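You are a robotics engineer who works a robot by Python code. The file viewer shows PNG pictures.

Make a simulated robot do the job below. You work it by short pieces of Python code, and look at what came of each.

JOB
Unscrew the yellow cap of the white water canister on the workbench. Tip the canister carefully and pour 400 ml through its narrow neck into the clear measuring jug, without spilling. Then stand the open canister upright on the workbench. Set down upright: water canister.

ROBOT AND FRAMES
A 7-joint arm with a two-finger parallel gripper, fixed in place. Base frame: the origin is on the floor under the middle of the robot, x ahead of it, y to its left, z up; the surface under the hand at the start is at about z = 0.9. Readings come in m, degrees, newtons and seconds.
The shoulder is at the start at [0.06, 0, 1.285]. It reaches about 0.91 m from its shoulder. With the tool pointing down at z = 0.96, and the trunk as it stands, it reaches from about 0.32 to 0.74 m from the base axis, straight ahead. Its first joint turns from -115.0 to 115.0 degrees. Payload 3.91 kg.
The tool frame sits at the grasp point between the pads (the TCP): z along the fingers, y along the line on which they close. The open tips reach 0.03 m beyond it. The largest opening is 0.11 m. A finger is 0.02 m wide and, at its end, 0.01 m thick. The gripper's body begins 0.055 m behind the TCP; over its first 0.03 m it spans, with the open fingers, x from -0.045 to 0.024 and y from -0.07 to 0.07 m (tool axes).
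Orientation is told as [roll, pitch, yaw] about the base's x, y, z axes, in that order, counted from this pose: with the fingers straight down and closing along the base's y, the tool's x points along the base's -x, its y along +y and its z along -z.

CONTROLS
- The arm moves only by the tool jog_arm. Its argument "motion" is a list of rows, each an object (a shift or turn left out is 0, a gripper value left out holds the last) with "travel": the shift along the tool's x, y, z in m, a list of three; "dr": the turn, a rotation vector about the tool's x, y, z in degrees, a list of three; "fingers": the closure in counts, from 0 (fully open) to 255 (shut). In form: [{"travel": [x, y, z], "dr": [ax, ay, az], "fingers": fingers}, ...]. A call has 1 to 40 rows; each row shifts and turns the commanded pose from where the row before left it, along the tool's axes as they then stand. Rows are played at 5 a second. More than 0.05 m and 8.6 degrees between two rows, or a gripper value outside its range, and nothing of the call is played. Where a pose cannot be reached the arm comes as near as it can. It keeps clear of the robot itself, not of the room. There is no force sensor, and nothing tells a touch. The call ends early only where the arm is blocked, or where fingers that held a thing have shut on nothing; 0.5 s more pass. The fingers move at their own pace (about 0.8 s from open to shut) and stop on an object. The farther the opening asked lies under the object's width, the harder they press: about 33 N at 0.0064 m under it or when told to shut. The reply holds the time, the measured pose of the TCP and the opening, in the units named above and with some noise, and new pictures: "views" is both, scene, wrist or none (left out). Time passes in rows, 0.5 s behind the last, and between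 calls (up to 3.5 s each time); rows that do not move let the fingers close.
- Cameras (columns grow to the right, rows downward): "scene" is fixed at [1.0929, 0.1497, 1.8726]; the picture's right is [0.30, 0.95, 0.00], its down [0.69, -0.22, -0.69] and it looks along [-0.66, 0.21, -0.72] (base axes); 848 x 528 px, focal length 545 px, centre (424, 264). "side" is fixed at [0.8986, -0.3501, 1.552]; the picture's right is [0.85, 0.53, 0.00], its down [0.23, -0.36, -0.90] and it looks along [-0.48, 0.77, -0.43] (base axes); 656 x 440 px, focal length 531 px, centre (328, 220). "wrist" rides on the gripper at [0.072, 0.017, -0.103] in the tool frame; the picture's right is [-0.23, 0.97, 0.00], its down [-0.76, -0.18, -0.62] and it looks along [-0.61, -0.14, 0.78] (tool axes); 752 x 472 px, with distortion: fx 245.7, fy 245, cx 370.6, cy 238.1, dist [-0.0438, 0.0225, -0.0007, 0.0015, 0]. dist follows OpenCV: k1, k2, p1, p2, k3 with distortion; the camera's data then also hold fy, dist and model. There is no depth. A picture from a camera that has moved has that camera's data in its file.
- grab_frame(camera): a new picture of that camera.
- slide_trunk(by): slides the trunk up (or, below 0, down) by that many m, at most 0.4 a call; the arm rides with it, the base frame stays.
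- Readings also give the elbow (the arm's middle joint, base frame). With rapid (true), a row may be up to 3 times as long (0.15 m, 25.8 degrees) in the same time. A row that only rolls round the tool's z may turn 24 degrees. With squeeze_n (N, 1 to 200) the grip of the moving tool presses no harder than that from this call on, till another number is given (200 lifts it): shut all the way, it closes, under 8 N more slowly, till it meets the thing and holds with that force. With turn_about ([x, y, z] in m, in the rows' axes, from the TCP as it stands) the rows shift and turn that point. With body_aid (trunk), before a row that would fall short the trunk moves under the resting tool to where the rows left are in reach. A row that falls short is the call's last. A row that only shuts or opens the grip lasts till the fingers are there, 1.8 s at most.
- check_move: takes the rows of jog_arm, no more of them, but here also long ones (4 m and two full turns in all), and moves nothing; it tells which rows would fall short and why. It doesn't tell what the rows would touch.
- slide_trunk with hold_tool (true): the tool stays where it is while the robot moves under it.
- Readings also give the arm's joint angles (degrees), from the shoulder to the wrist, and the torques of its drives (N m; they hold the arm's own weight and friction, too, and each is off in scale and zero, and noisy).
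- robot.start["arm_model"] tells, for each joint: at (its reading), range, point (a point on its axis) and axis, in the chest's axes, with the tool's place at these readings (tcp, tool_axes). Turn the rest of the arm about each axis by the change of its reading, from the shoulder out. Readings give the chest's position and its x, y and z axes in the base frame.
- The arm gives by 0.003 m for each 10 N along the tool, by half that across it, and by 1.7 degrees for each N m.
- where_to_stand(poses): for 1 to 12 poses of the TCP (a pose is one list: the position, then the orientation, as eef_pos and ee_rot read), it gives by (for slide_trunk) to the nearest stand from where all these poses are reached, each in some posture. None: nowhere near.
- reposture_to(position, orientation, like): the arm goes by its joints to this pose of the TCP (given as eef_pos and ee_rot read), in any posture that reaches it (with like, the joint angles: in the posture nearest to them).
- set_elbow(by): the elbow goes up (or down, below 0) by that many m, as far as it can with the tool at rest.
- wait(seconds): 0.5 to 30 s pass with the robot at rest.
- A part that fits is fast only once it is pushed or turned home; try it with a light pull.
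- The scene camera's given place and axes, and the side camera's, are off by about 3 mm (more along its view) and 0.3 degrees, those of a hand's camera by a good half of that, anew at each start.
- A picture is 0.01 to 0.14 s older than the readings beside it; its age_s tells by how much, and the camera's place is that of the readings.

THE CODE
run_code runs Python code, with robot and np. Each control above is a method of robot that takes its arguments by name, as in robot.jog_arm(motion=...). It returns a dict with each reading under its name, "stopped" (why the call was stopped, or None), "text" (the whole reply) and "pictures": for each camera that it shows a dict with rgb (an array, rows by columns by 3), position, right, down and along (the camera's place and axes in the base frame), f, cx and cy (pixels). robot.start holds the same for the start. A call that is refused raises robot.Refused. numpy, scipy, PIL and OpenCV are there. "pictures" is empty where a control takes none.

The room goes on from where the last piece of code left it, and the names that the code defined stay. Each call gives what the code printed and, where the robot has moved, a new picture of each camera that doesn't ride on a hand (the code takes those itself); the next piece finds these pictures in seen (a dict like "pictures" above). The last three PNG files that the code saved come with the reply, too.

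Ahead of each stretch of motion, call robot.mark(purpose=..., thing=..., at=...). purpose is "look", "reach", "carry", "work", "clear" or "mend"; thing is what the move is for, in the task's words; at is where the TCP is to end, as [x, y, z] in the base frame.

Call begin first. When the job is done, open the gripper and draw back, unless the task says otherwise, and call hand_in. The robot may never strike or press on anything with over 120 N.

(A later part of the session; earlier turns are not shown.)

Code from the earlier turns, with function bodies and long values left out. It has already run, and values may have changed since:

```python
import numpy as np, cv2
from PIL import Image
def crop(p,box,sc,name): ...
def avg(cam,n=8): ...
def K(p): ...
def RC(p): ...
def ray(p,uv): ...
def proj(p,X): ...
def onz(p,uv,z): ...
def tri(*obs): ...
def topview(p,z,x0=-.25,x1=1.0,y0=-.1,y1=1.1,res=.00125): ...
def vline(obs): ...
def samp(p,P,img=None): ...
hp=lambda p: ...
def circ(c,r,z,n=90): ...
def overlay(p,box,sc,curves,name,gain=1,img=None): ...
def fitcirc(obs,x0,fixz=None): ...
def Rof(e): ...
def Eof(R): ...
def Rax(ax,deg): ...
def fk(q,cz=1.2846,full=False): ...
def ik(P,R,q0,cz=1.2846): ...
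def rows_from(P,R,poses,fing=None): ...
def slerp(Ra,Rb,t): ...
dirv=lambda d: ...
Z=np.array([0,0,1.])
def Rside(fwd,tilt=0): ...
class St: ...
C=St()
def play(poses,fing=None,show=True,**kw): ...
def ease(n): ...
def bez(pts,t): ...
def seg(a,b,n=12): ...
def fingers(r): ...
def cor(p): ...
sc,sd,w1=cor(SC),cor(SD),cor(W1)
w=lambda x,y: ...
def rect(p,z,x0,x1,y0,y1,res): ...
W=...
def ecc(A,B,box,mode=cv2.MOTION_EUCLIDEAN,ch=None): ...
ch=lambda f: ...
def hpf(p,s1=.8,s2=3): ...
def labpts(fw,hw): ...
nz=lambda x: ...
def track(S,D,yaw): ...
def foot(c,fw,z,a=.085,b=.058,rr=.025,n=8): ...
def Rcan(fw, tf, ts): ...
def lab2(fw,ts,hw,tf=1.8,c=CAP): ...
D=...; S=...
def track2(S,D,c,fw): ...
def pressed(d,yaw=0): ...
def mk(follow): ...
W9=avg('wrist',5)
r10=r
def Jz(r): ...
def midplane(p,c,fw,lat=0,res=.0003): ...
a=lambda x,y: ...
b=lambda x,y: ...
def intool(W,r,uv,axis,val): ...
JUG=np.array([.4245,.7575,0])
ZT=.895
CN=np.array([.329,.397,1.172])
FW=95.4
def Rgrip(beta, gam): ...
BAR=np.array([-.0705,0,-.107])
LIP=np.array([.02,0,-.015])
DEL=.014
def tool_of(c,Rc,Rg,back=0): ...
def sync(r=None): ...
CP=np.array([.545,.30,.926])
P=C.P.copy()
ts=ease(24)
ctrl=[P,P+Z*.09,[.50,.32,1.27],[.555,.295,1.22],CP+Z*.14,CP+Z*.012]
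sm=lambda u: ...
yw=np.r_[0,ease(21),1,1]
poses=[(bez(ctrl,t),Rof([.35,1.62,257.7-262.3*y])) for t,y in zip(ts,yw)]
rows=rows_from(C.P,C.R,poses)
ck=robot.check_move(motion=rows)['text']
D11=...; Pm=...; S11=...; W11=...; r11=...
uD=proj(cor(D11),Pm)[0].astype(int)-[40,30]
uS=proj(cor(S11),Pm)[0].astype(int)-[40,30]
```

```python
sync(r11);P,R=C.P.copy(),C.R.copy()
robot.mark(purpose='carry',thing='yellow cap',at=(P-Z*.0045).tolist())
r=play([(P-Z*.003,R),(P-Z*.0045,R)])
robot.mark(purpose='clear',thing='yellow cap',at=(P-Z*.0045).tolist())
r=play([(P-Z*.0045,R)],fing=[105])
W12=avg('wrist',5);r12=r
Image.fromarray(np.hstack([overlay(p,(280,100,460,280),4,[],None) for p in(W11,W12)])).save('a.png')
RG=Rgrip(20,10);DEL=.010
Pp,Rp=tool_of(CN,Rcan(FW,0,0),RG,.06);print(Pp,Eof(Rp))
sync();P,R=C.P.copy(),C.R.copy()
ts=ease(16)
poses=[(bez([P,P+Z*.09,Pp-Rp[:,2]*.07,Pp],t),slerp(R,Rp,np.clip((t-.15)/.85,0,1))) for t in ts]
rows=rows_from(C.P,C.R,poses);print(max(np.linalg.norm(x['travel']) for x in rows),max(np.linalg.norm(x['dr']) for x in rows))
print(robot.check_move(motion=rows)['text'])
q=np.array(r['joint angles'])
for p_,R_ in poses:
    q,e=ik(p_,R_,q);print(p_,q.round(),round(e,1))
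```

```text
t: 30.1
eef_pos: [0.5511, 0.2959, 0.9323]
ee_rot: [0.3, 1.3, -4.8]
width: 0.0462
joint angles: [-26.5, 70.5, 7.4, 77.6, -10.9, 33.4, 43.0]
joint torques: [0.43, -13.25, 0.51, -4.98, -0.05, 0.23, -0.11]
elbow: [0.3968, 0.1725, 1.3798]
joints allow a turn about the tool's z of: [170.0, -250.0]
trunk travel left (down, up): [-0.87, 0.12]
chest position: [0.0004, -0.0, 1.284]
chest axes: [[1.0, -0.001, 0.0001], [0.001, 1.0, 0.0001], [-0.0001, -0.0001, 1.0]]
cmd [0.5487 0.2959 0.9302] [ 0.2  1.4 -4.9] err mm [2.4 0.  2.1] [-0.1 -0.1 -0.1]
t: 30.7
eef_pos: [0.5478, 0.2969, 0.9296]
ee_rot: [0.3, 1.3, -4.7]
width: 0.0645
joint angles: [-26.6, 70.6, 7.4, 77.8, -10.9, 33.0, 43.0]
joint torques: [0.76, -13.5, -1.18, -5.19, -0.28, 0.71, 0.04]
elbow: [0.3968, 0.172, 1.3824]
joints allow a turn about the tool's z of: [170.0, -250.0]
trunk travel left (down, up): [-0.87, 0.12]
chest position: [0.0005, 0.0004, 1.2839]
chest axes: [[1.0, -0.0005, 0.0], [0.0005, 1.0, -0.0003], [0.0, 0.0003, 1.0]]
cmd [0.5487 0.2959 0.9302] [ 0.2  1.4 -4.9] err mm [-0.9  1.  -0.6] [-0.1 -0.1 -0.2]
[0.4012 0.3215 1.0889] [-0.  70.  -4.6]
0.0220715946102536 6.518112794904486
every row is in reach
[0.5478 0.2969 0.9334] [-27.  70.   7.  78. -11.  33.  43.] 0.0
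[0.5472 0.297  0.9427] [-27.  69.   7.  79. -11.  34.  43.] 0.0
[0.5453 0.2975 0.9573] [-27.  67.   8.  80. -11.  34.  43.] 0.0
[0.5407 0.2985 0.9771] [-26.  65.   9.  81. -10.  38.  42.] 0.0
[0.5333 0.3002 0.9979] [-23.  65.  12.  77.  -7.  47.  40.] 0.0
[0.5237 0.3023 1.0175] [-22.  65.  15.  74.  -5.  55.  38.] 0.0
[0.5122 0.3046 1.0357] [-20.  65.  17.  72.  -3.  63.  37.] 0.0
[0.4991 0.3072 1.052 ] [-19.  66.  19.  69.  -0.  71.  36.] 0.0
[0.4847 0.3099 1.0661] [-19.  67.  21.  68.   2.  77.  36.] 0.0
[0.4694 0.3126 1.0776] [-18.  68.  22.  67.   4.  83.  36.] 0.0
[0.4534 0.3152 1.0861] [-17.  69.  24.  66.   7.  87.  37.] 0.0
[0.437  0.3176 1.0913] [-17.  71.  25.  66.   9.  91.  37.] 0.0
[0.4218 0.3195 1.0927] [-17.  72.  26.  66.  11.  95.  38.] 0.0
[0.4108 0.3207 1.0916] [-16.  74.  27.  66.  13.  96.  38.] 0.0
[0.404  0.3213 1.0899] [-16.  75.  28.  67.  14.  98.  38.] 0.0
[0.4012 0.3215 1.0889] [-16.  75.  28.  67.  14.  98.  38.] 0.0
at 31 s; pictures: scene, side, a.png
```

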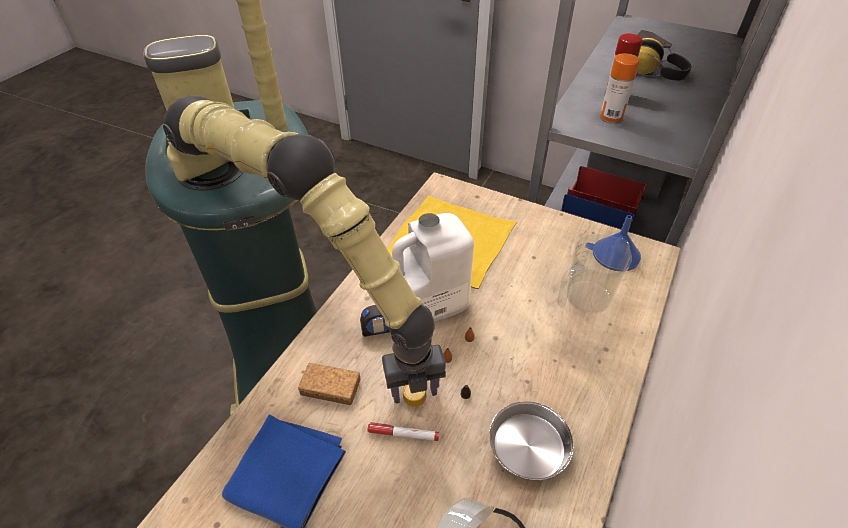

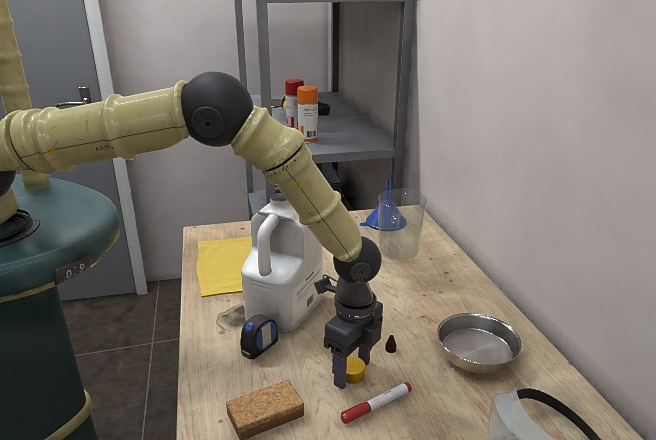

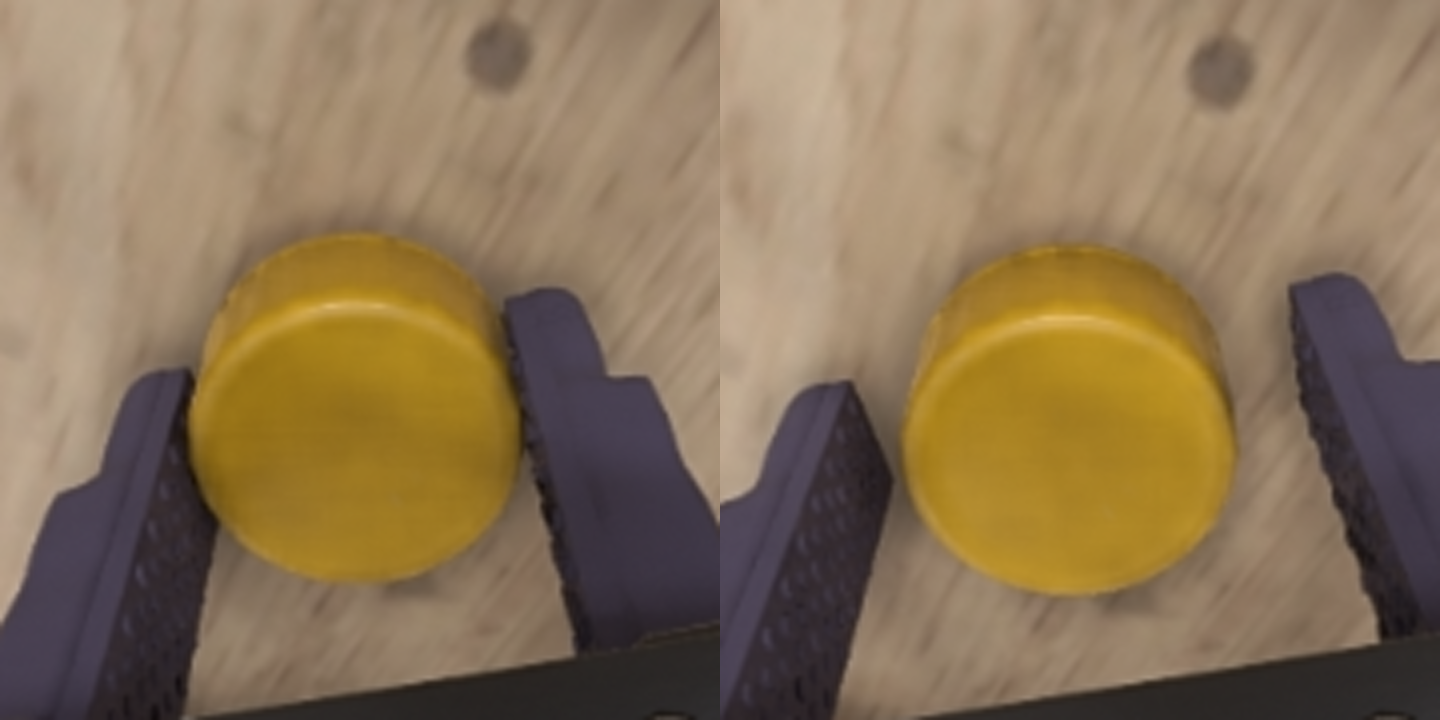

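```python
robot.mark(purpose='reach',thing='white water canister',at=tool_of(CN,Rcan(FW,0,0),RG)[0].tolist())
r=play(poses,fing=[105]*5+list(np.linspace(112,148,6))+[148]*5);r13=r
W13=avg('wrist',5);S13=avg('scene',8);D13=avg('side',8)
def canmodel(c,Rc):
    cv=[circ((0,0),.022,-.015,40),circ(BAR,.011,-.143,20),circ(BAR,.011,-.107,20),circ(BAR,.011,-.075,20),foot((0,0),0,-.272,b=.055),foot((0,0),0,-.07,b=.055)[np.r_[0:8,24:32]],seg([-.022,-.055,-.07],[-.022,-.055,-.132]),seg([-.022,.055,-.07],[-.022,.055,-.132])]
    return [c+x@Rc.T for x in cv]
cv=canmodel(CN,Rcan(FW,0,0))
overlay(cor(W13),(150,0,650,320),3,cv+fingers(r),'a.png')
overlay(cor(D13),(225,175,365,345),6,cv+fingers(r),'b.png');
```

```text
t: 35.2
eef_pos: [0.4001, 0.3242, 1.0887]
ee_rot: [0.0, 70.5, -4.6]
width: 0.0462
joint angles: [-16.9, 75.5, 27.3, 66.3, 15.1, 98.4, 37.9]
joint torques: [0.47, -16.06, 2.75, -6.06, 0.52, 1.24, -0.12]
elbow: [0.4229, 0.1298, 1.3459]
joints allow a turn about the tool's z of: [160.0, -260.0]
trunk travel left (down, up): [-0.87, 0.12]
chest position: [0.0006, 0.0001, 1.2851]
chest axes: [[1.0, 0.0, -0.0001], [0.0, 1.0, -0.0002], [0.0001, 0.0002, 1.0]]
cmd [0.4012 0.3215 1.0889] [ 0.  70.  -4.6] err mm [-1.1  2.7 -0.2] [-0.   0.5  0. ]
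at 35 s; pictures: scene, side, a.png, b.png
```

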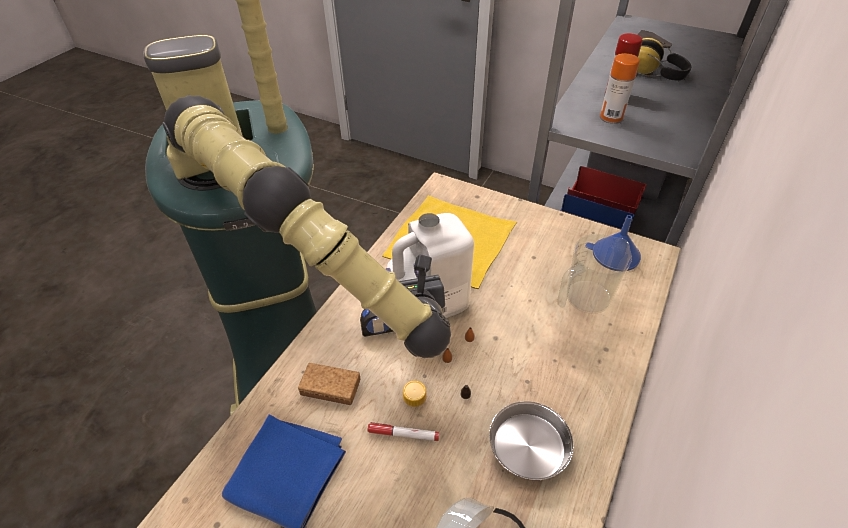

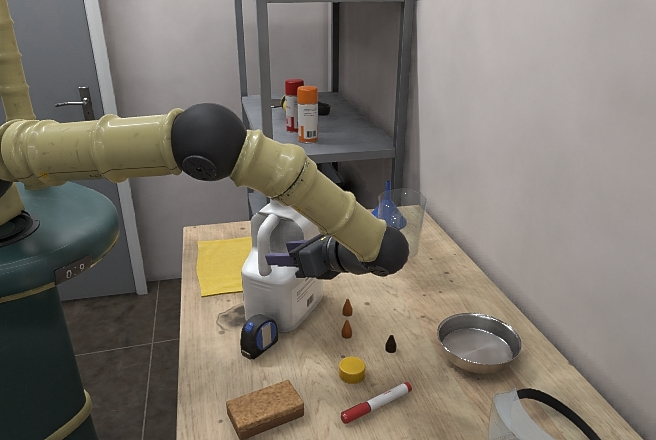

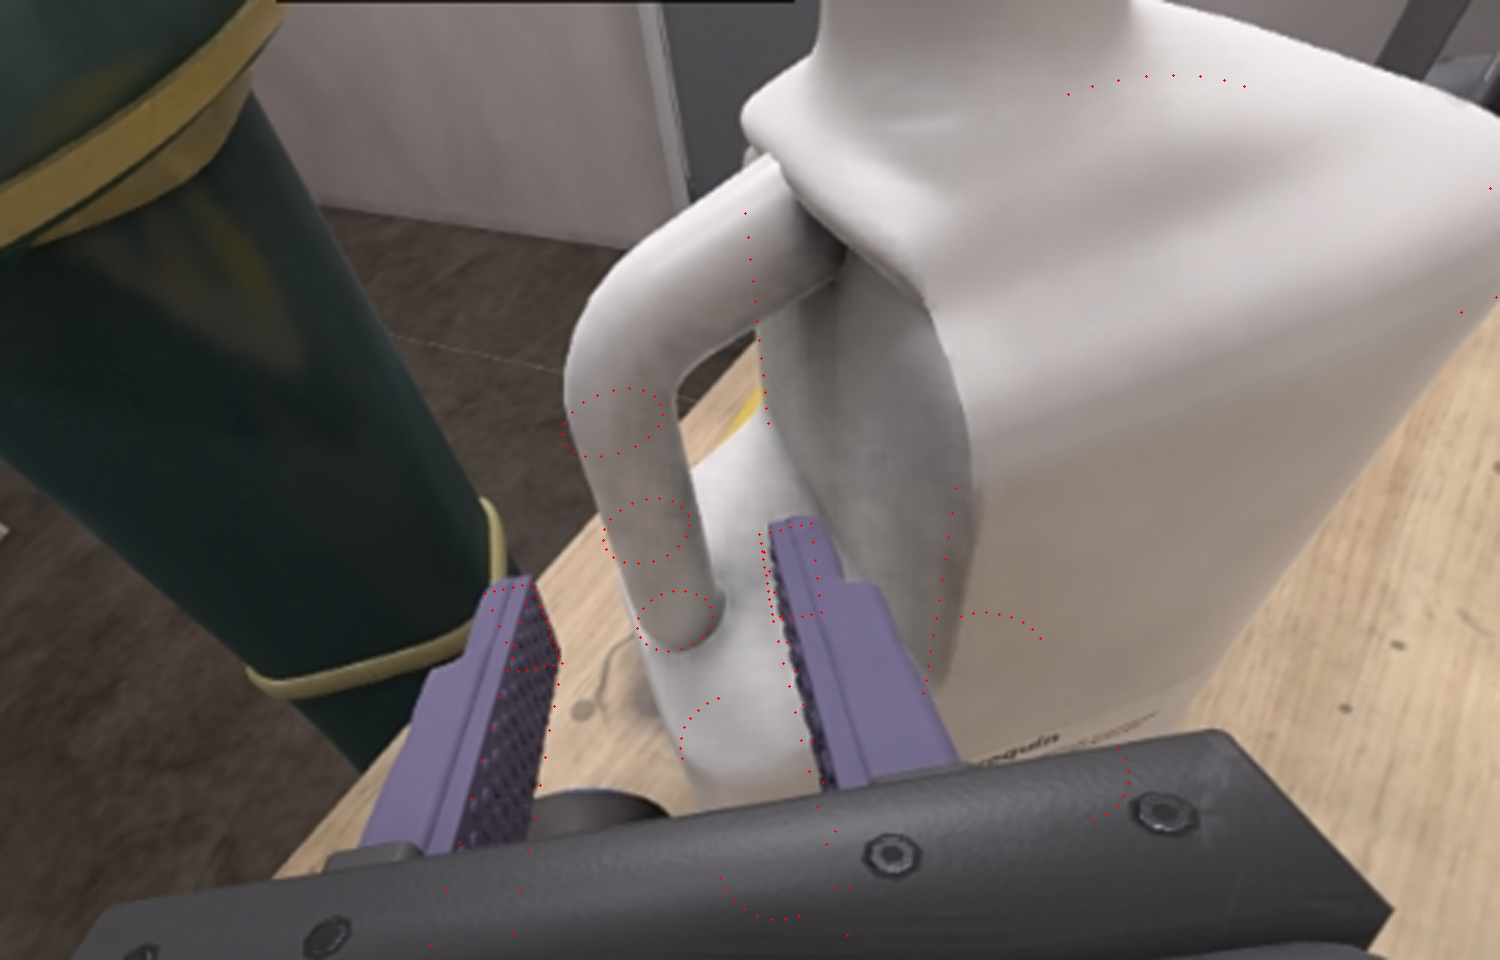

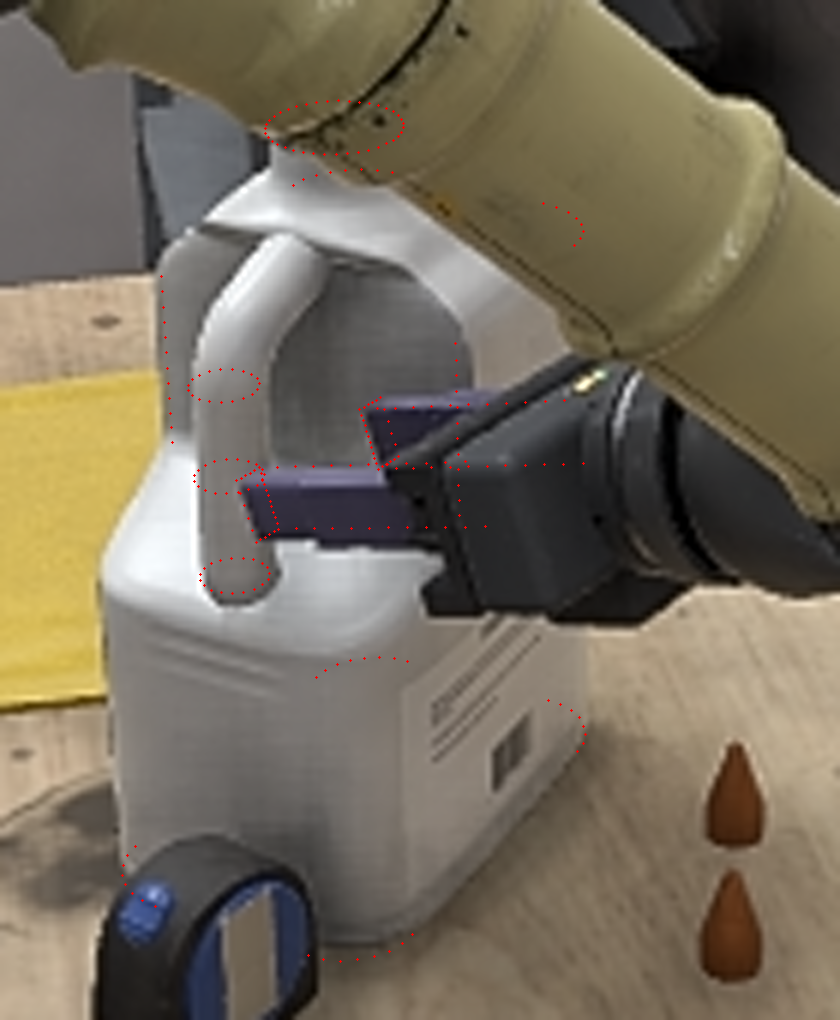

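```python
CN=np.array([.330,.398,1.172])
sync();P,R=C.P.copy(),C.R.copy()
Pg,Rg_=tool_of(CN,Rcan(FW,0,0),RG)
robot.mark(purpose='reach',thing='white water canister',at=Pg.tolist())
poses=[(P+(Pg-P)*t,slerp(R,Rg_,t)) for t in ease(6)]
r=play(poses+[poses[-1]],fing=[148]*6+[255]);r14=r
W14=avg('wrist',5);S14=avg('scene',8);D14=avg('side',8)
cv=canmodel(CN,Rcan(FW,0,0))
overlay(cor(W14),(0,0,752,472),2,cv+fingers(r),'a.png')
overlay(cor(D14),(225,175,365,345),6,cv+fingers(r),'b.png');
overlay(cor(S13),(385,195,485,295),10,cv,'c.png');
```

```text
t: 37.8
eef_pos: [0.3458, 0.3274, 1.0691]
ee_rot: [-0.4, 69.8, -4.7]
width: 0.024
joint angles: [-16.5, 73.6, 28.9, 79.4, 14.8, 86.6, 36.6]
joint torques: [0.9, -15.78, 3.01, -4.19, 0.44, 2.21, -0.02]
elbow: [0.4187, 0.1253, 1.3626]
joints allow a turn about the tool's z of: [170.0, -260.0]
trunk travel left (down, up): [-0.87, 0.12]
chest position: [0.0006, 0.0002, 1.2864]
chest axes: [[1.0, 0.0, -0.0004], [0.0, 1.0, -0.0004], [0.0004, 0.0004, 1.0]]
cmd [0.346  0.3271 1.0684] [ 0.  70.  -4.6] err mm [-0.2  0.3  0.7] [ 0.3 -0.2  0. ]
at 38 s; pictures: scene, side, a.png, b.png, c.png
```

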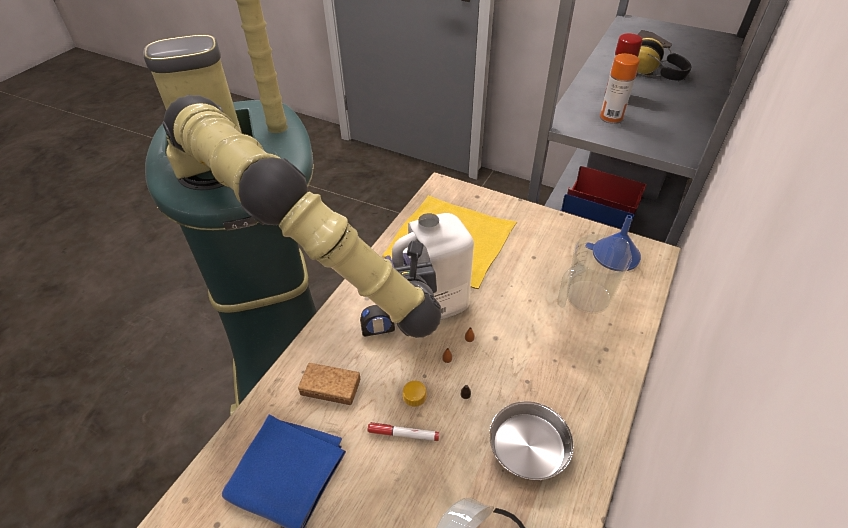

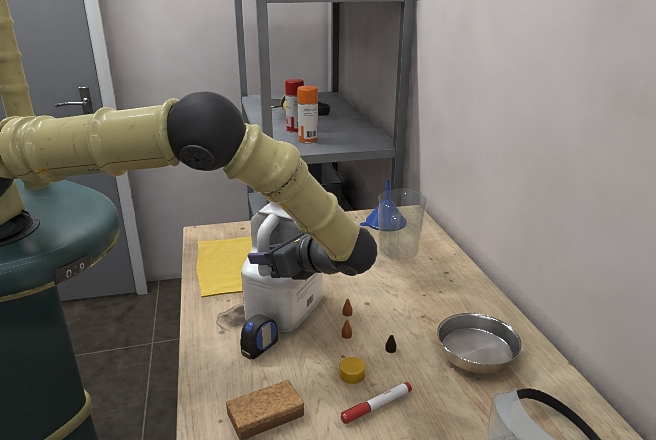

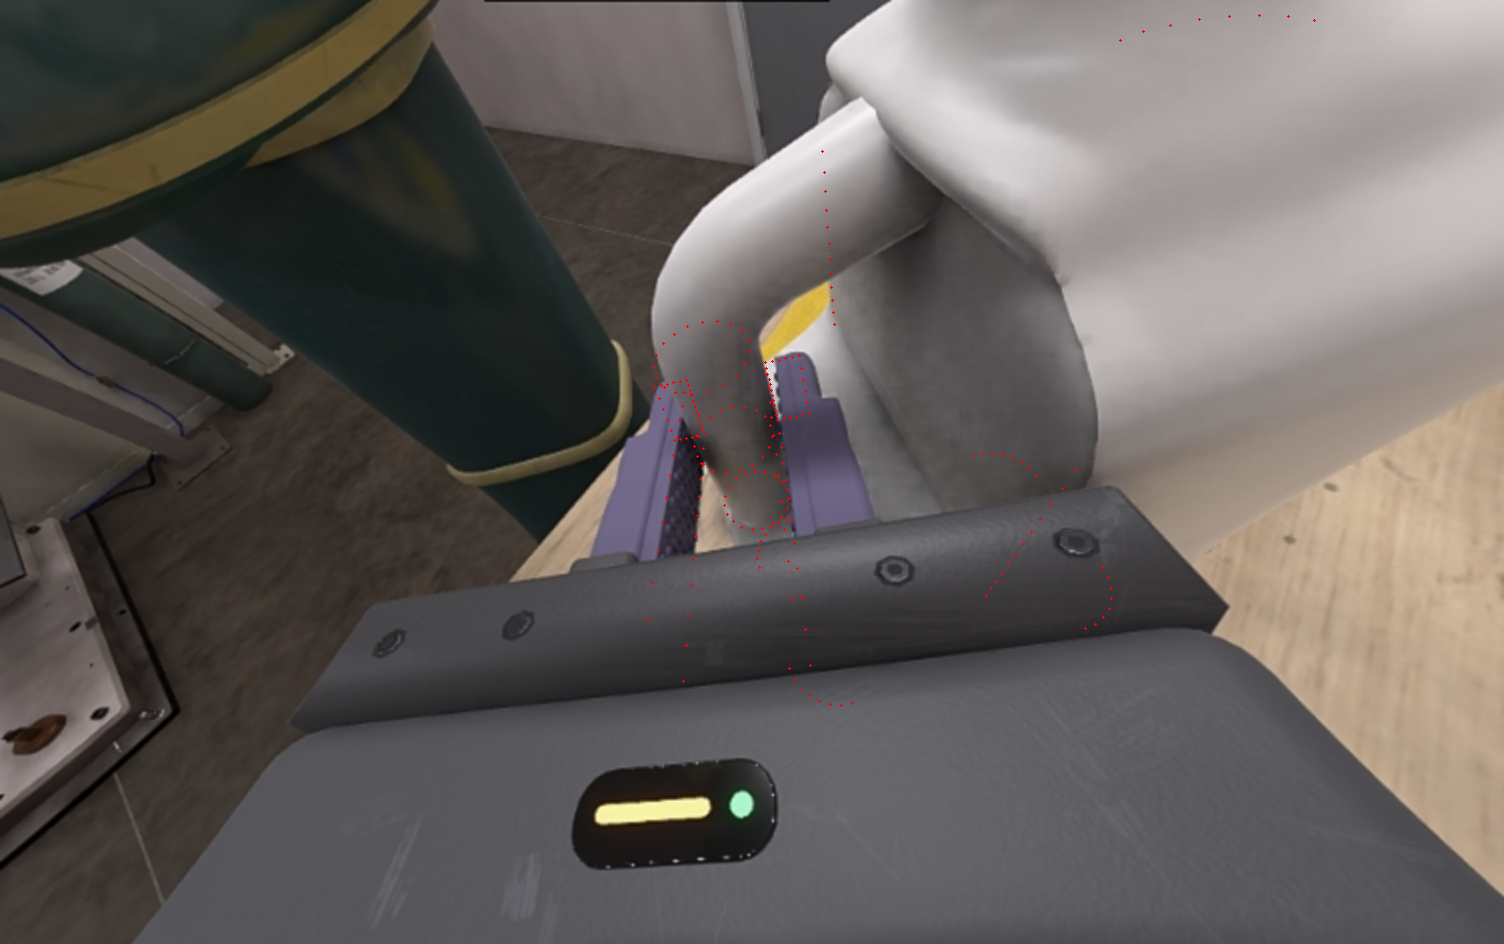

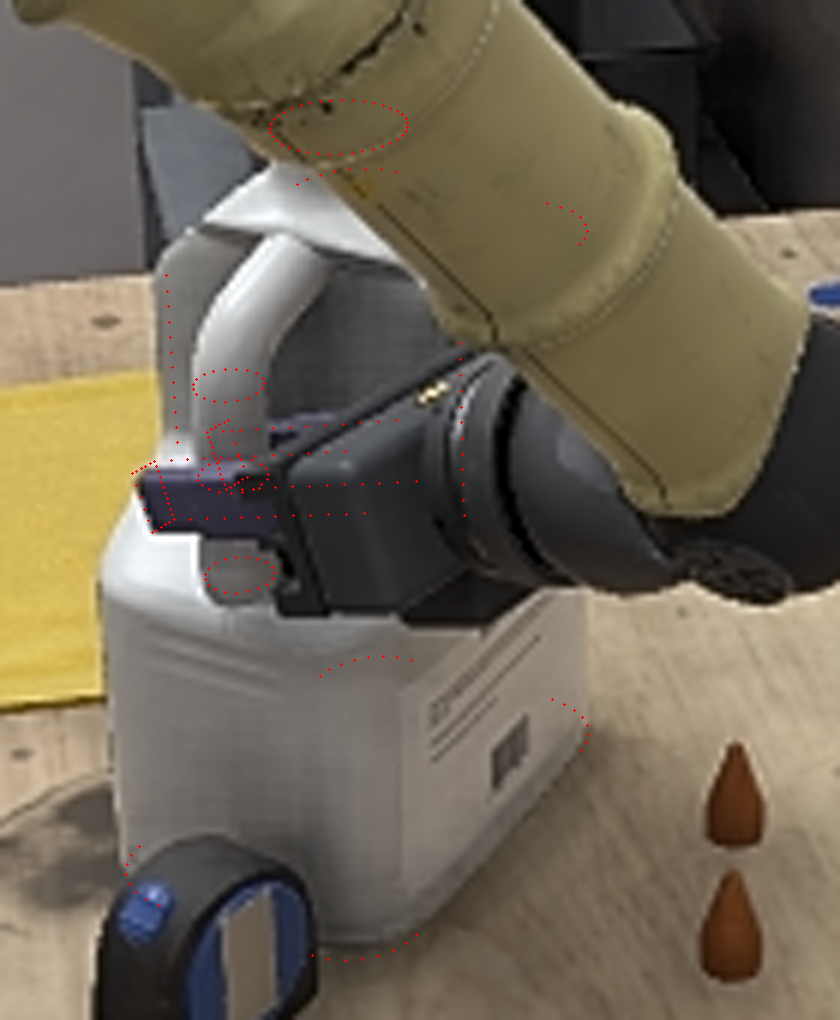

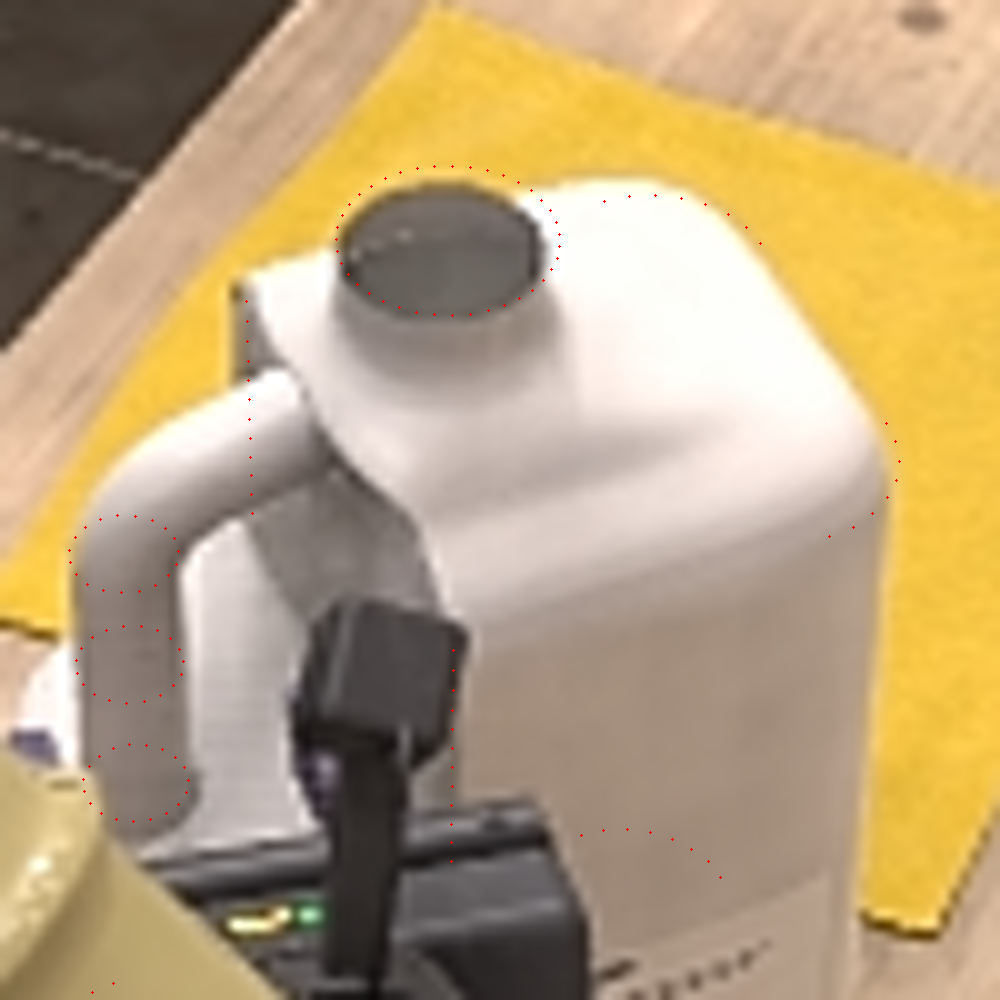

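```python
sync()
Rc0=Rcan(FW,0,0);TG=Rc0.T@(C.P-CN);RGm=Rc0.T@C.R
def hand(c,Rc): return c+Rc@TG,Rc@RGm
def canpose(P,R): Rc=R@RGm.T;return P-Rc@TG,Rc
def by_point(loc,world,fw,tilt): Rc=Rcan(fw,tilt,0);return hand(world-Rc@loc,Rc)
EDGE=np.array([.078,0,-.272]);E0=CN+Rc0@EDGE
poses=[by_point(EDGE,E0+Z*(.006*t+.04*t**3),FW,20*min(1,t*1.15)) for t in ease(9)]
robot.mark(purpose='carry',thing='white water canister',at=by_point(LIP,JUG+Z*1.13-.04*dirv(0),0,50)[0].tolist())
print(robot.check_move(motion=rows_from(C.P,C.R,poses))['text'])
r=play(poses);r15=r
W15=avg('wrist',5);S15=avg('scene',8);D15=avg('side',8)
cv=canmodel(*canpose(np.array(r['eef_pos']),Rof(r['ee_rot'])))
overlay(cor(W15),(0,0,752,472),2,cv,'a.png')
overlay(cor(S15),(385,175,525,335),6,cv,'c.png');
```

```text
every row is in reach
t: 40.1
eef_pos: [0.3403, 0.3927, 1.1561]
ee_rot: [-42.4, 59.2, -43.6]
width: 0.024
joint angles: [-27.9, 66.8, 25.7, 69.2, 20.2, 99.0, 62.5]
joint torques: [0.53, -18.91, 4.24, -7.7, 1.85, 3.45, -0.52]
elbow: [0.3774, 0.1882, 1.408]
joints allow a turn about the tool's z of: [130.0, -290.0]
trunk travel left (down, up): [-0.87, 0.12]
chest position: [0.001, 0.0007, 1.2864]
chest axes: [[1.0, 0.0, -0.0007], [0.0, 1.0, -0.0008], [0.0007, 0.0008, 1.0]]
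cmd [0.3395 0.394  1.1561] [-41.9  59.4 -42.6] err mm [ 0.8 -1.3 -0. ] [-0.3  0.1  0.5]
at 40 s; pictures: scene, side, a.png, c.png
```

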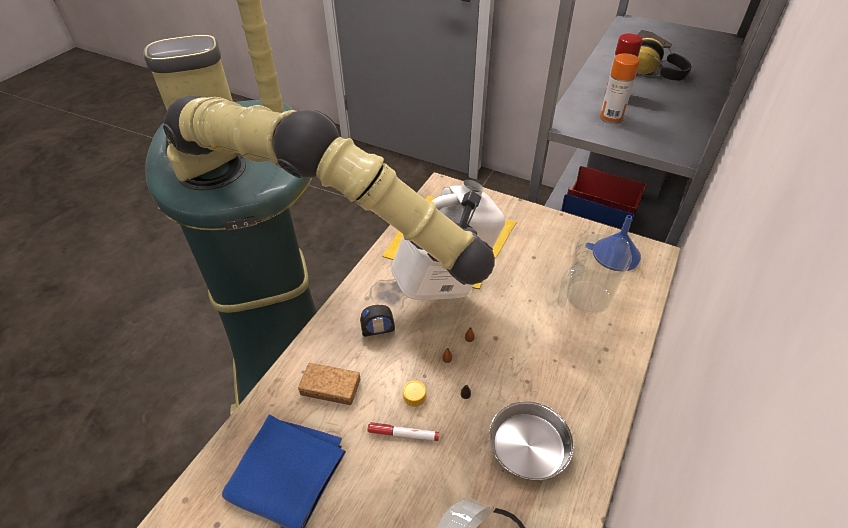

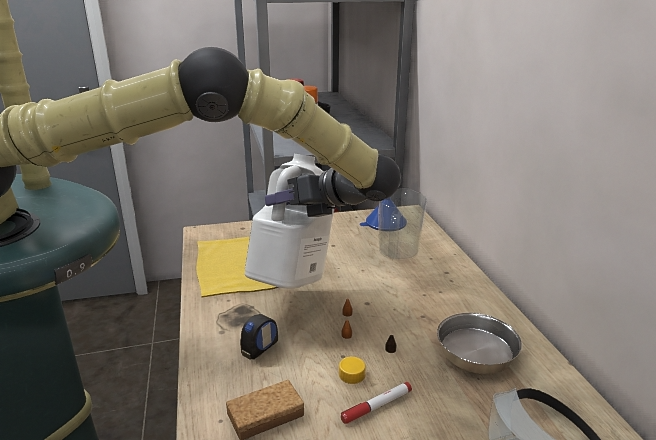

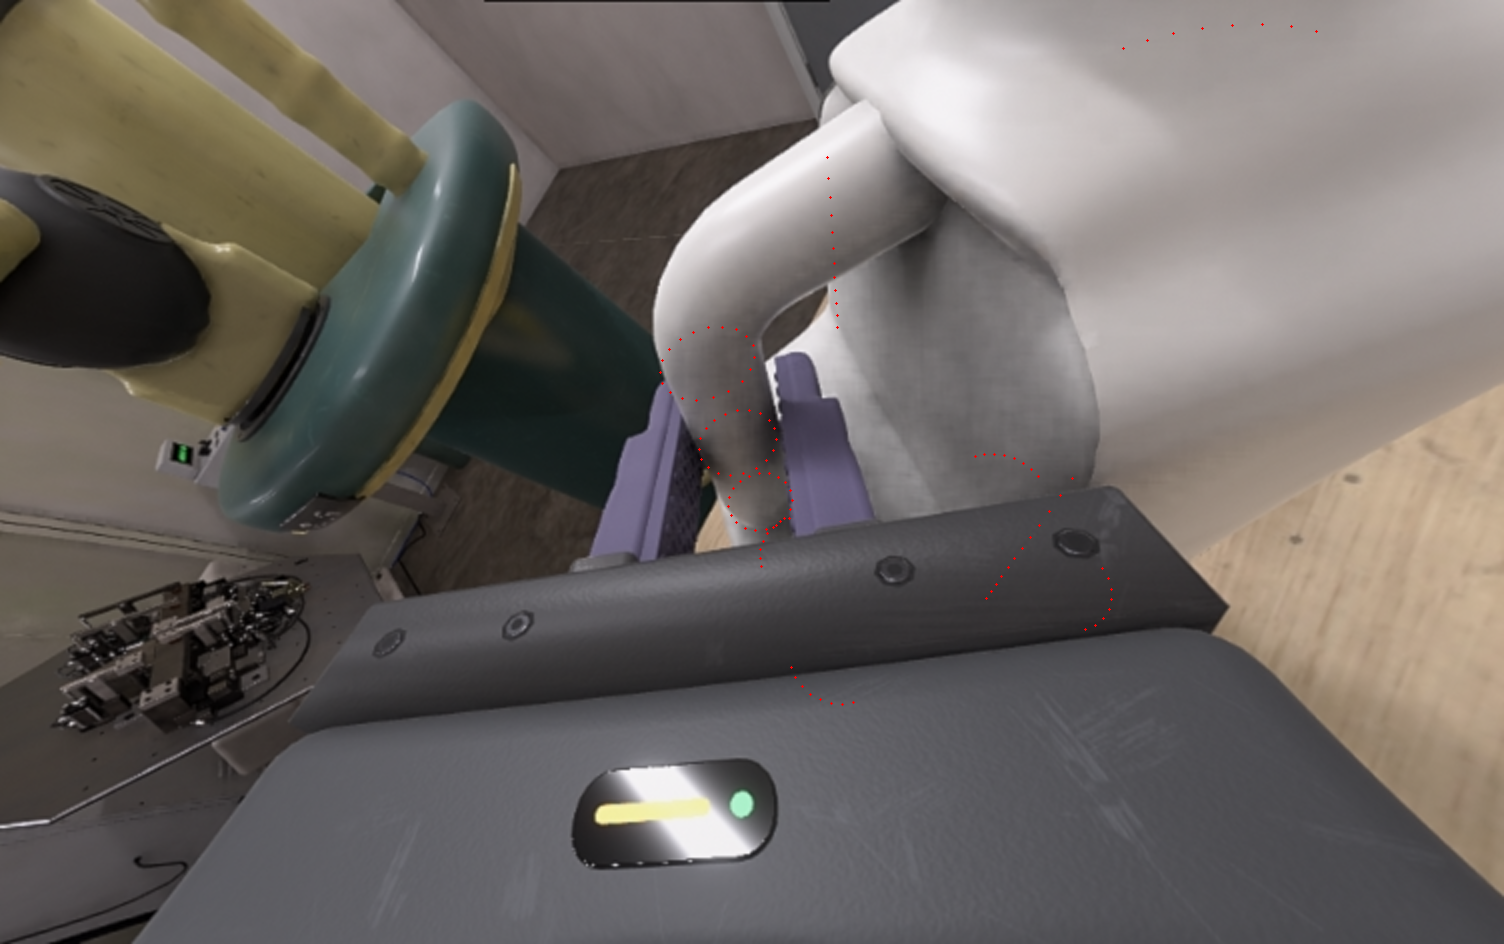

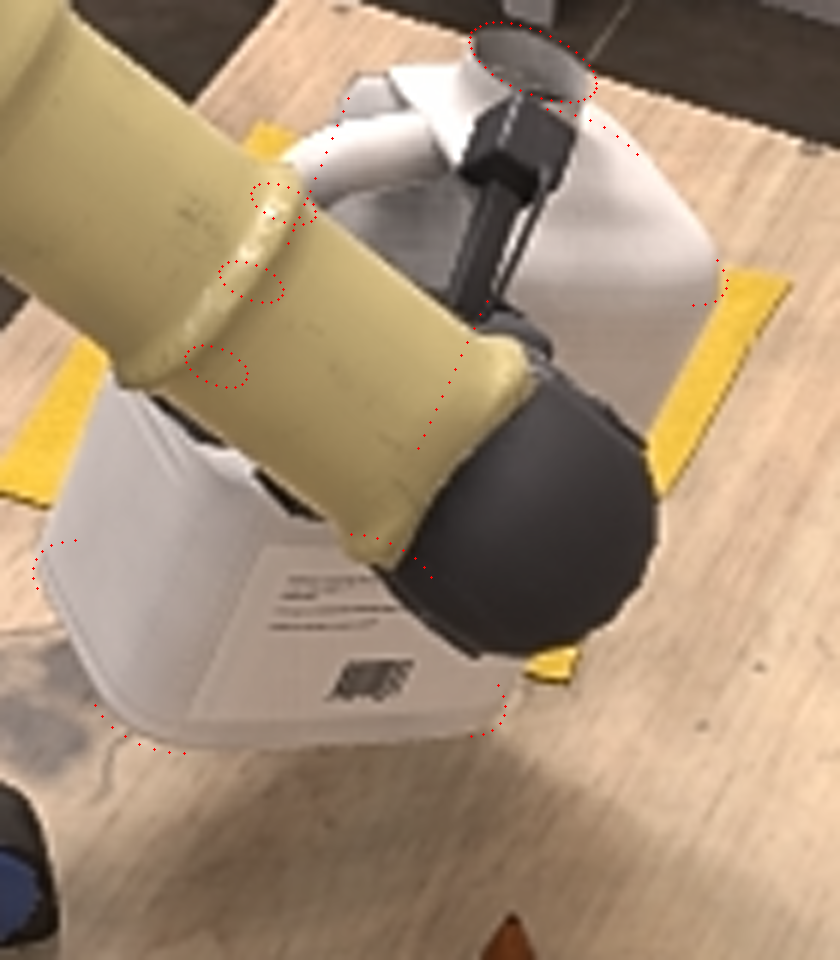

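```python
for n,r_ in(('pre',r13),('lift',r15)):
    e,w_,t_=Jz(r_);tq=np.array(r_['joint torques']);print(n,t_,tq,(tq/t_).round(1)[2:6])
LIP=np.array([.0205,0,-.016])
# voxel model
g=np.mgrid[-.085:.085:.002,-.055:.055:.002,-.272:-.016:.002].reshape(3,-1).T+.001+np.random.default_rng(0).uniform(-.001,.001,(1,3))
g=g+np.random.default_rng(1).uniform(-.001,.001,g.shape)
def inside(g,t=.0015,z0=-.066,z1=-.034):
    k=np.clip((g[:,2]-z0)/(z1-z0),0,1);A=.085+(.0215-.085)*k-t;B=.055+(.0215-.055)*k-t;rr=.0215-t
    d=np.hypot(np.maximum(abs(g[:,0])-(A-rr),0),np.maximum(abs(g[:,1])-(B-rr),0))
    notch=(g[:,0]<-.021+t)&(g[:,2]>-.132+(g[:,0]+.022)*.28-t)
    return (d<rr)&~notch&(g[:,2]>-.272+t)
VOX=g[inside(g)];print('capacity',len(VOX)*.008)
def hold(th,head=0): up=Rcan(0,th,0)[2];return ((VOX-LIP+[.0015,0,0])@up<head).sum()*.008
print([(t,round(hold(t))) for t in range(40,125,5)])
sol=g[inside(g,0,-.058,-.026)];from scipy.spatial import cKDTree
KD=cKDTree(sol)
ZR=1.047;FP=5
jugpts=np.vstack([circ(JUG,np.interp(z,[.9,ZR],[.05,.061]),z,60) for z in np.linspace(.9,ZR,12)]+[circ((.447,.67),.012,z,8) for z in np.linspace(.93,1.03,8)])
FUN=np.array([.320,.893,0]);funpts=np.vstack([circ(FUN,np.interp(z,[.9,.975,1.03],[.062,.01,.006]),z,30) for z in np.linspace(.9,1.03,10)])
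def clear(P,R,pts_): c,Rc=canpose(P,R);return KD.query((pts_-c)@Rc)[0].min()
INS=.028
def pourpose(th,h,ins=INS): return by_point(LIP,JUG+Z*(ZR+h)+(ins-.059)*dirv(FP),FP,th)
HT={}
for th in range(45,125,5):
    for h in np.arange(.2,.02,-.002):
        if clear(*pourpose(th,h),jugpts)<.012: break
    HT[th]=round(h+.002,3)
print(HT)
hof=lambda th:np.interp(th,list(HT),list(HT.values()))
sync(r15)
Pe,Re=pourpose(55,hof(55)+.005);P,R=C.P.copy(),C.R.copy()
poses=[]
for t in ease(28):
    Rc=Rcan(FW+(FP-FW)*sm(t*.9+.1*t*t)*.5+(FP-FW)*t*.5,20+35*t**2,0)
    poses.append((bez([P,P+[-.02,.08,.08],Pe+[-.07,-.06,.01],Pe],t),Rc@RGm))
q=np.array(r15['joint angles'])
for p_,R_ in poses[::2]+poses[-1:]:
    q,e=ik(p_,R_,q);c,Rc=canpose(p_,R_);print(p_,q.round(),round(e,1),np.round([clear(p_,R_,jugpts),clear(p_,R_,funpts),(sol[::20]@Rc[2]).min()+c[2]],3))
rows=rows_from(C.P,C.R,poses+[pourpose(t,hof(t)) for t in range(60,120,8)]);print(max(np.linalg.norm(x['travel']) for x in rows[:28]),max(np.linalg.norm(x['dr']) for x in rows[:28]))
print(robot.check_move(motion=rows)['text'])
```

```text
pre [-0.     -0.4192  0.2049 -0.0532  0.1173  0.1525  0.    ] [  0.47 -16.06   2.75  -6.06   0.52   1.24  -0.12] [ 13.4 113.9   4.4   8.1]
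lift [ 0.     -0.4306  0.1986 -0.0884  0.1221  0.1439  0.    ] [  0.53 -18.91   4.24  -7.7    1.85   3.45  -0.52] [21.4 87.1 15.2 24. ]
capacity 3274.96
[(40, 3253), (45, 3247), (50, 3238), (55, 3220), (60, 3145), (65, 2984), (70, 2702), (75, 2376), (80, 2063), (85, 1759), (90, 1460), (95, 1161), (100, 858), (105, 552), (110, 349), (115, 226), (120, 145)]
{45: np.float64(0.138), 50: np.float64(0.126), 55: np.float64(0.114), 60: np.float64(0.106), 65: np.float64(0.1), 70: np.float64(0.092), 75: np.float64(0.088), 80: np.float64(0.084), 85: np.float64(0.078), 90: np.float64(0.068), 95: np.float64(0.056), 100: np.float64(0.046), 105: np.float64(0.04), 110: np.float64(0.034), 115: np.float64(0.028), 120: np.float64(0.024)}
[0.34   0.3938 1.1572] [-28.  67.  26.  69.  20.  99.  62.] 0.0 [0.158 0.342 0.946]
[0.3379 0.4013 1.1639] [-28.  66.  26.  69.  22.  99.  64.] 0.0 [0.154 0.338 0.952]
[0.3327 0.4171 1.175 ] [-29.  65.  26.  69.  24.  97.  66.] 0.0 [0.145 0.327 0.963]
[0.3225 0.4438 1.1881] [-30.  64.  27.  70.  29.  92.  71.] 0.0 [0.131 0.306 0.975]
[0.3086 0.4776 1.1983] [-31.  62.  27.  73.  35.  85.  76.] 0.0 [0.116 0.278 0.983]
[0.2935 0.5142 1.2045] [-32.  60.  28.  76.  41.  76.  80.] 0.0 [0.103 0.249 0.986]
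[0.2787 0.5522 1.2073] [-34.  59.  28.  79.  48.  66.  85.] 0.0 [0.086 0.219 0.986]
[0.2655 0.5903 1.2074] [-37.  58.  29.  81.  56.  55.  88.] 0.0 [0.071 0.19  0.983]
[0.2554 0.6272 1.2055] [-39.  58.  31.  83.  64.  45.  90.] 0.0 [0.059 0.164 0.978]
[0.2497 0.6617 1.2023] [-41.  59.  33.  82.  73.  35.  92.] 0.0 [0.048 0.141 0.973]
[0.25   0.6924 1.1984] [-43.  61.  36.  80.  82.  28.  92.] 0.0 [0.038 0.121 0.969]
[0.2563 0.7154 1.1949] [-44.  64.  37.  77.  88.  23.  93.] 0.0 [0.029 0.104 0.967]
[0.2643 0.7283 1.1928] [-45.  65.  38.  74.  90.  22.  96.] 0.0 [0.021 0.094 0.967]
[0.2698 0.7341 1.1919] [-45.  66.  37.  73.  90.  22.  98.] 0.0 [0.017 0.089 0.967]
[0.2708 0.7349 1.1917] [-45.  66.  37.  72.  90.  22.  99.] 0.0 [0.016 0.089 0.967]
0.02046456041926304 5.614136497812682
would fall short: row 36 (row 36: joint 7 at its end (1 is at the shoulder); short by 0.005 m and 3.0 degrees; another posture of the arm reaches the last pose; with body_aid the robot looks for a place from which the rows are in reach)
at 40 s; pictures: scene, side
```

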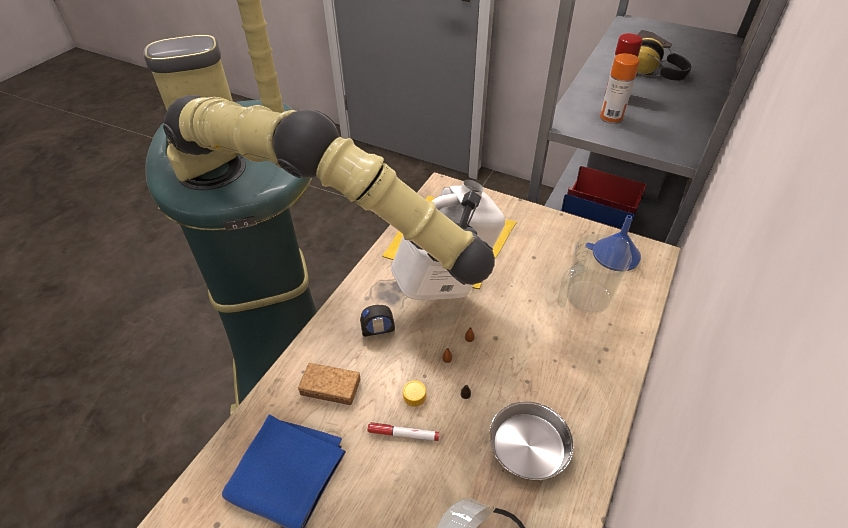

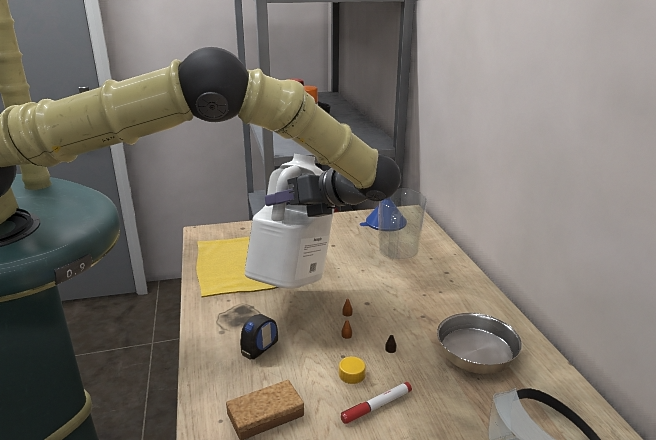

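```python
def carry_path():
    Pe,Re=pourpose(55,hof(55)+.005);P=C.P.copy();poses=[]
    for t in ease(26):
        Rc=Rcan(FW+(FP-FW)*sm(t*.9+.1*t*t)*.5+(FP-FW)*t*.5,20+35*t**2,0)
        poses.append((bez([P,P+[-.02,.08,.08],Pe+[-.05,-.06,.01],Pe],t),Rc@RGm))
    return poses
for FP in (-10,5,15,22,30):
    poses=carry_path();ths=list(range(60,130,5))
    print(FP,robot.check_move(motion=rows_from(C.P,C.R,poses+[pourpose(t,hof(t)) for t in ths]))['text'][:130])
    q=np.array([-45,66,30,72,90,22,99.])
    for t in (55,90,110): q,e=ik(*pourpose(t,hof(t)),q);print('   ',t,q.round(),round(e,1))
```

```text
-10 every row is in reach
    55 [-62.  63.  14.  69. 134.  23.  82.] 0.0
    90 [-54.  68.  21.  63. 112.  35. 127.] 0.0
    110 [-50.  74.  24.  55. 107.  42. 147.] 0.0
5 would fall short: row 39, 40 (row 39: joint 7 at its end (1 is at the shoulder); short by 0.01 m and 5.0 degrees; another posture 
    55 [-47.  66.  34.  72.  93.  24.  98.] 0.0
    90 [-47.  71.  28.  58.  81.  44. 146.] 0.0
    110 [-47.  80.  27.  43.  80.  54. 169.] 0.0
15 would fall short: row 37, 38, 39, 40 (row 37: joint 7 at its end (1 is at the shoulder); short by 0.01 m and 4.0 degrees; no clear
    55 [-47.  65.  27.  70.  78.  37. 111.] 0.0
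    90 [-48.  73.  23.  50.  73.  58. 155.] 0.0
    110 [-52.  80.   8.  38.  90.  70. 172.] 15.9
22 would fall short: row 35, 36, 37, 38, 39, 40 (row 35: joint 7 at its end (1 is at the shoulder); short by 0.004 m and 2.0 degrees;
    55 [-47.  65.  24.  67.  72.  47. 115.] 0.0
    90 [-48.  77.  20.  40.  68.  68. 160.] 0.0
    110 [-51.  81.   5.  37.  90.  77. 172.] 32.2
30 would fall short: row 34, 35, 36, 37, 38, 39, 40 (row 34: joint 7 at its end (1 is at the shoulder); short by 0.01 m and 5.0 degre
    55 [-46.  67.  20.  61.  65.  58. 119.] 0.0
    90 [-53.  87.   1.  15.  81.  85. 172.] 0.9
    110 [-51.  81.   1.  36.  90.  85. 172.] 51.8
at 40 s; pictures: scene, side
```

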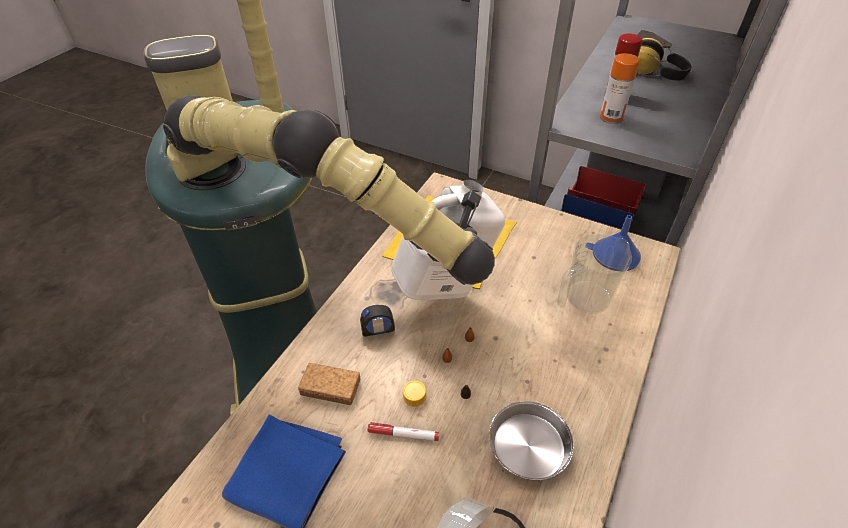

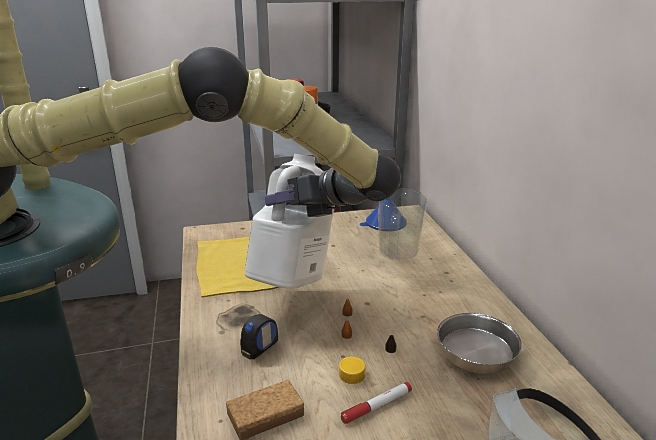

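```python
FP=-1;poses=carry_path()
print(np.round([[clear(*p,jugpts),clear(*p,funpts)] for p in poses],3).min(0))
print(robot.check_move(motion=rows_from(C.P,C.R,poses+[pourpose(t,hof(t)) for t in range(60,125,5)]))['text'])
robot.mark(purpose='carry',thing='white water canister',at=poses[-1][0].tolist())
r=play(poses);r16=r
def look(r,n=8):
    global W,S,D
    W=avg('wrist',2);S=avg('scene',n);D=avg('side',n)
    return canmodel(*canpose(np.array(r['eef_pos']),Rof(r['ee_rot'])))+[circ(JUG,.06,1.0437,50)]
cv=look(r);S16,D16,W16=S,D,W
overlay(cor(W),(0,0,752,472),1,[],'a.png')
overlay(cor(D),(270,80,450,280),6,cv,'b.png')
overlay(cor(S),(480,120,670,330),5,cv,'c.png');
```

```text
[0.016 0.076]
every row is in reach
t: 46.4
eef_pos: [0.2649, 0.7501, 1.1961]
ee_rot: [-68.6, 29.3, -158.1]
width: 0.024
joint angles: [-44.9, 68.0, 44.0, 73.0, 112.2, 14.0, 75.3]
joint torques: [0.67, -20.75, 7.35, -12.9, 0.26, 4.99, 0.09]
elbow: [0.3021, 0.2789, 1.4065]
joints allow a turn about the tool's z of: [160.0, -320.0]
trunk travel left (down, up): [-0.87, 0.12]
chest position: [0.0009, 0.002, 1.2861]
chest axes: [[1.0, 0.0001, -0.0004], [-0.0001, 1.0, -0.0011], [0.0004, 0.0011, 1.0]]
cmd [0.2693 0.7511 1.1917] [ -68.    29.3 -158.1] err mm [-4.4 -1.   4.4] [ 0.6  0.  -0. ]
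at 46 s; pictures: scene, side, a.png, b.png, c.png
```

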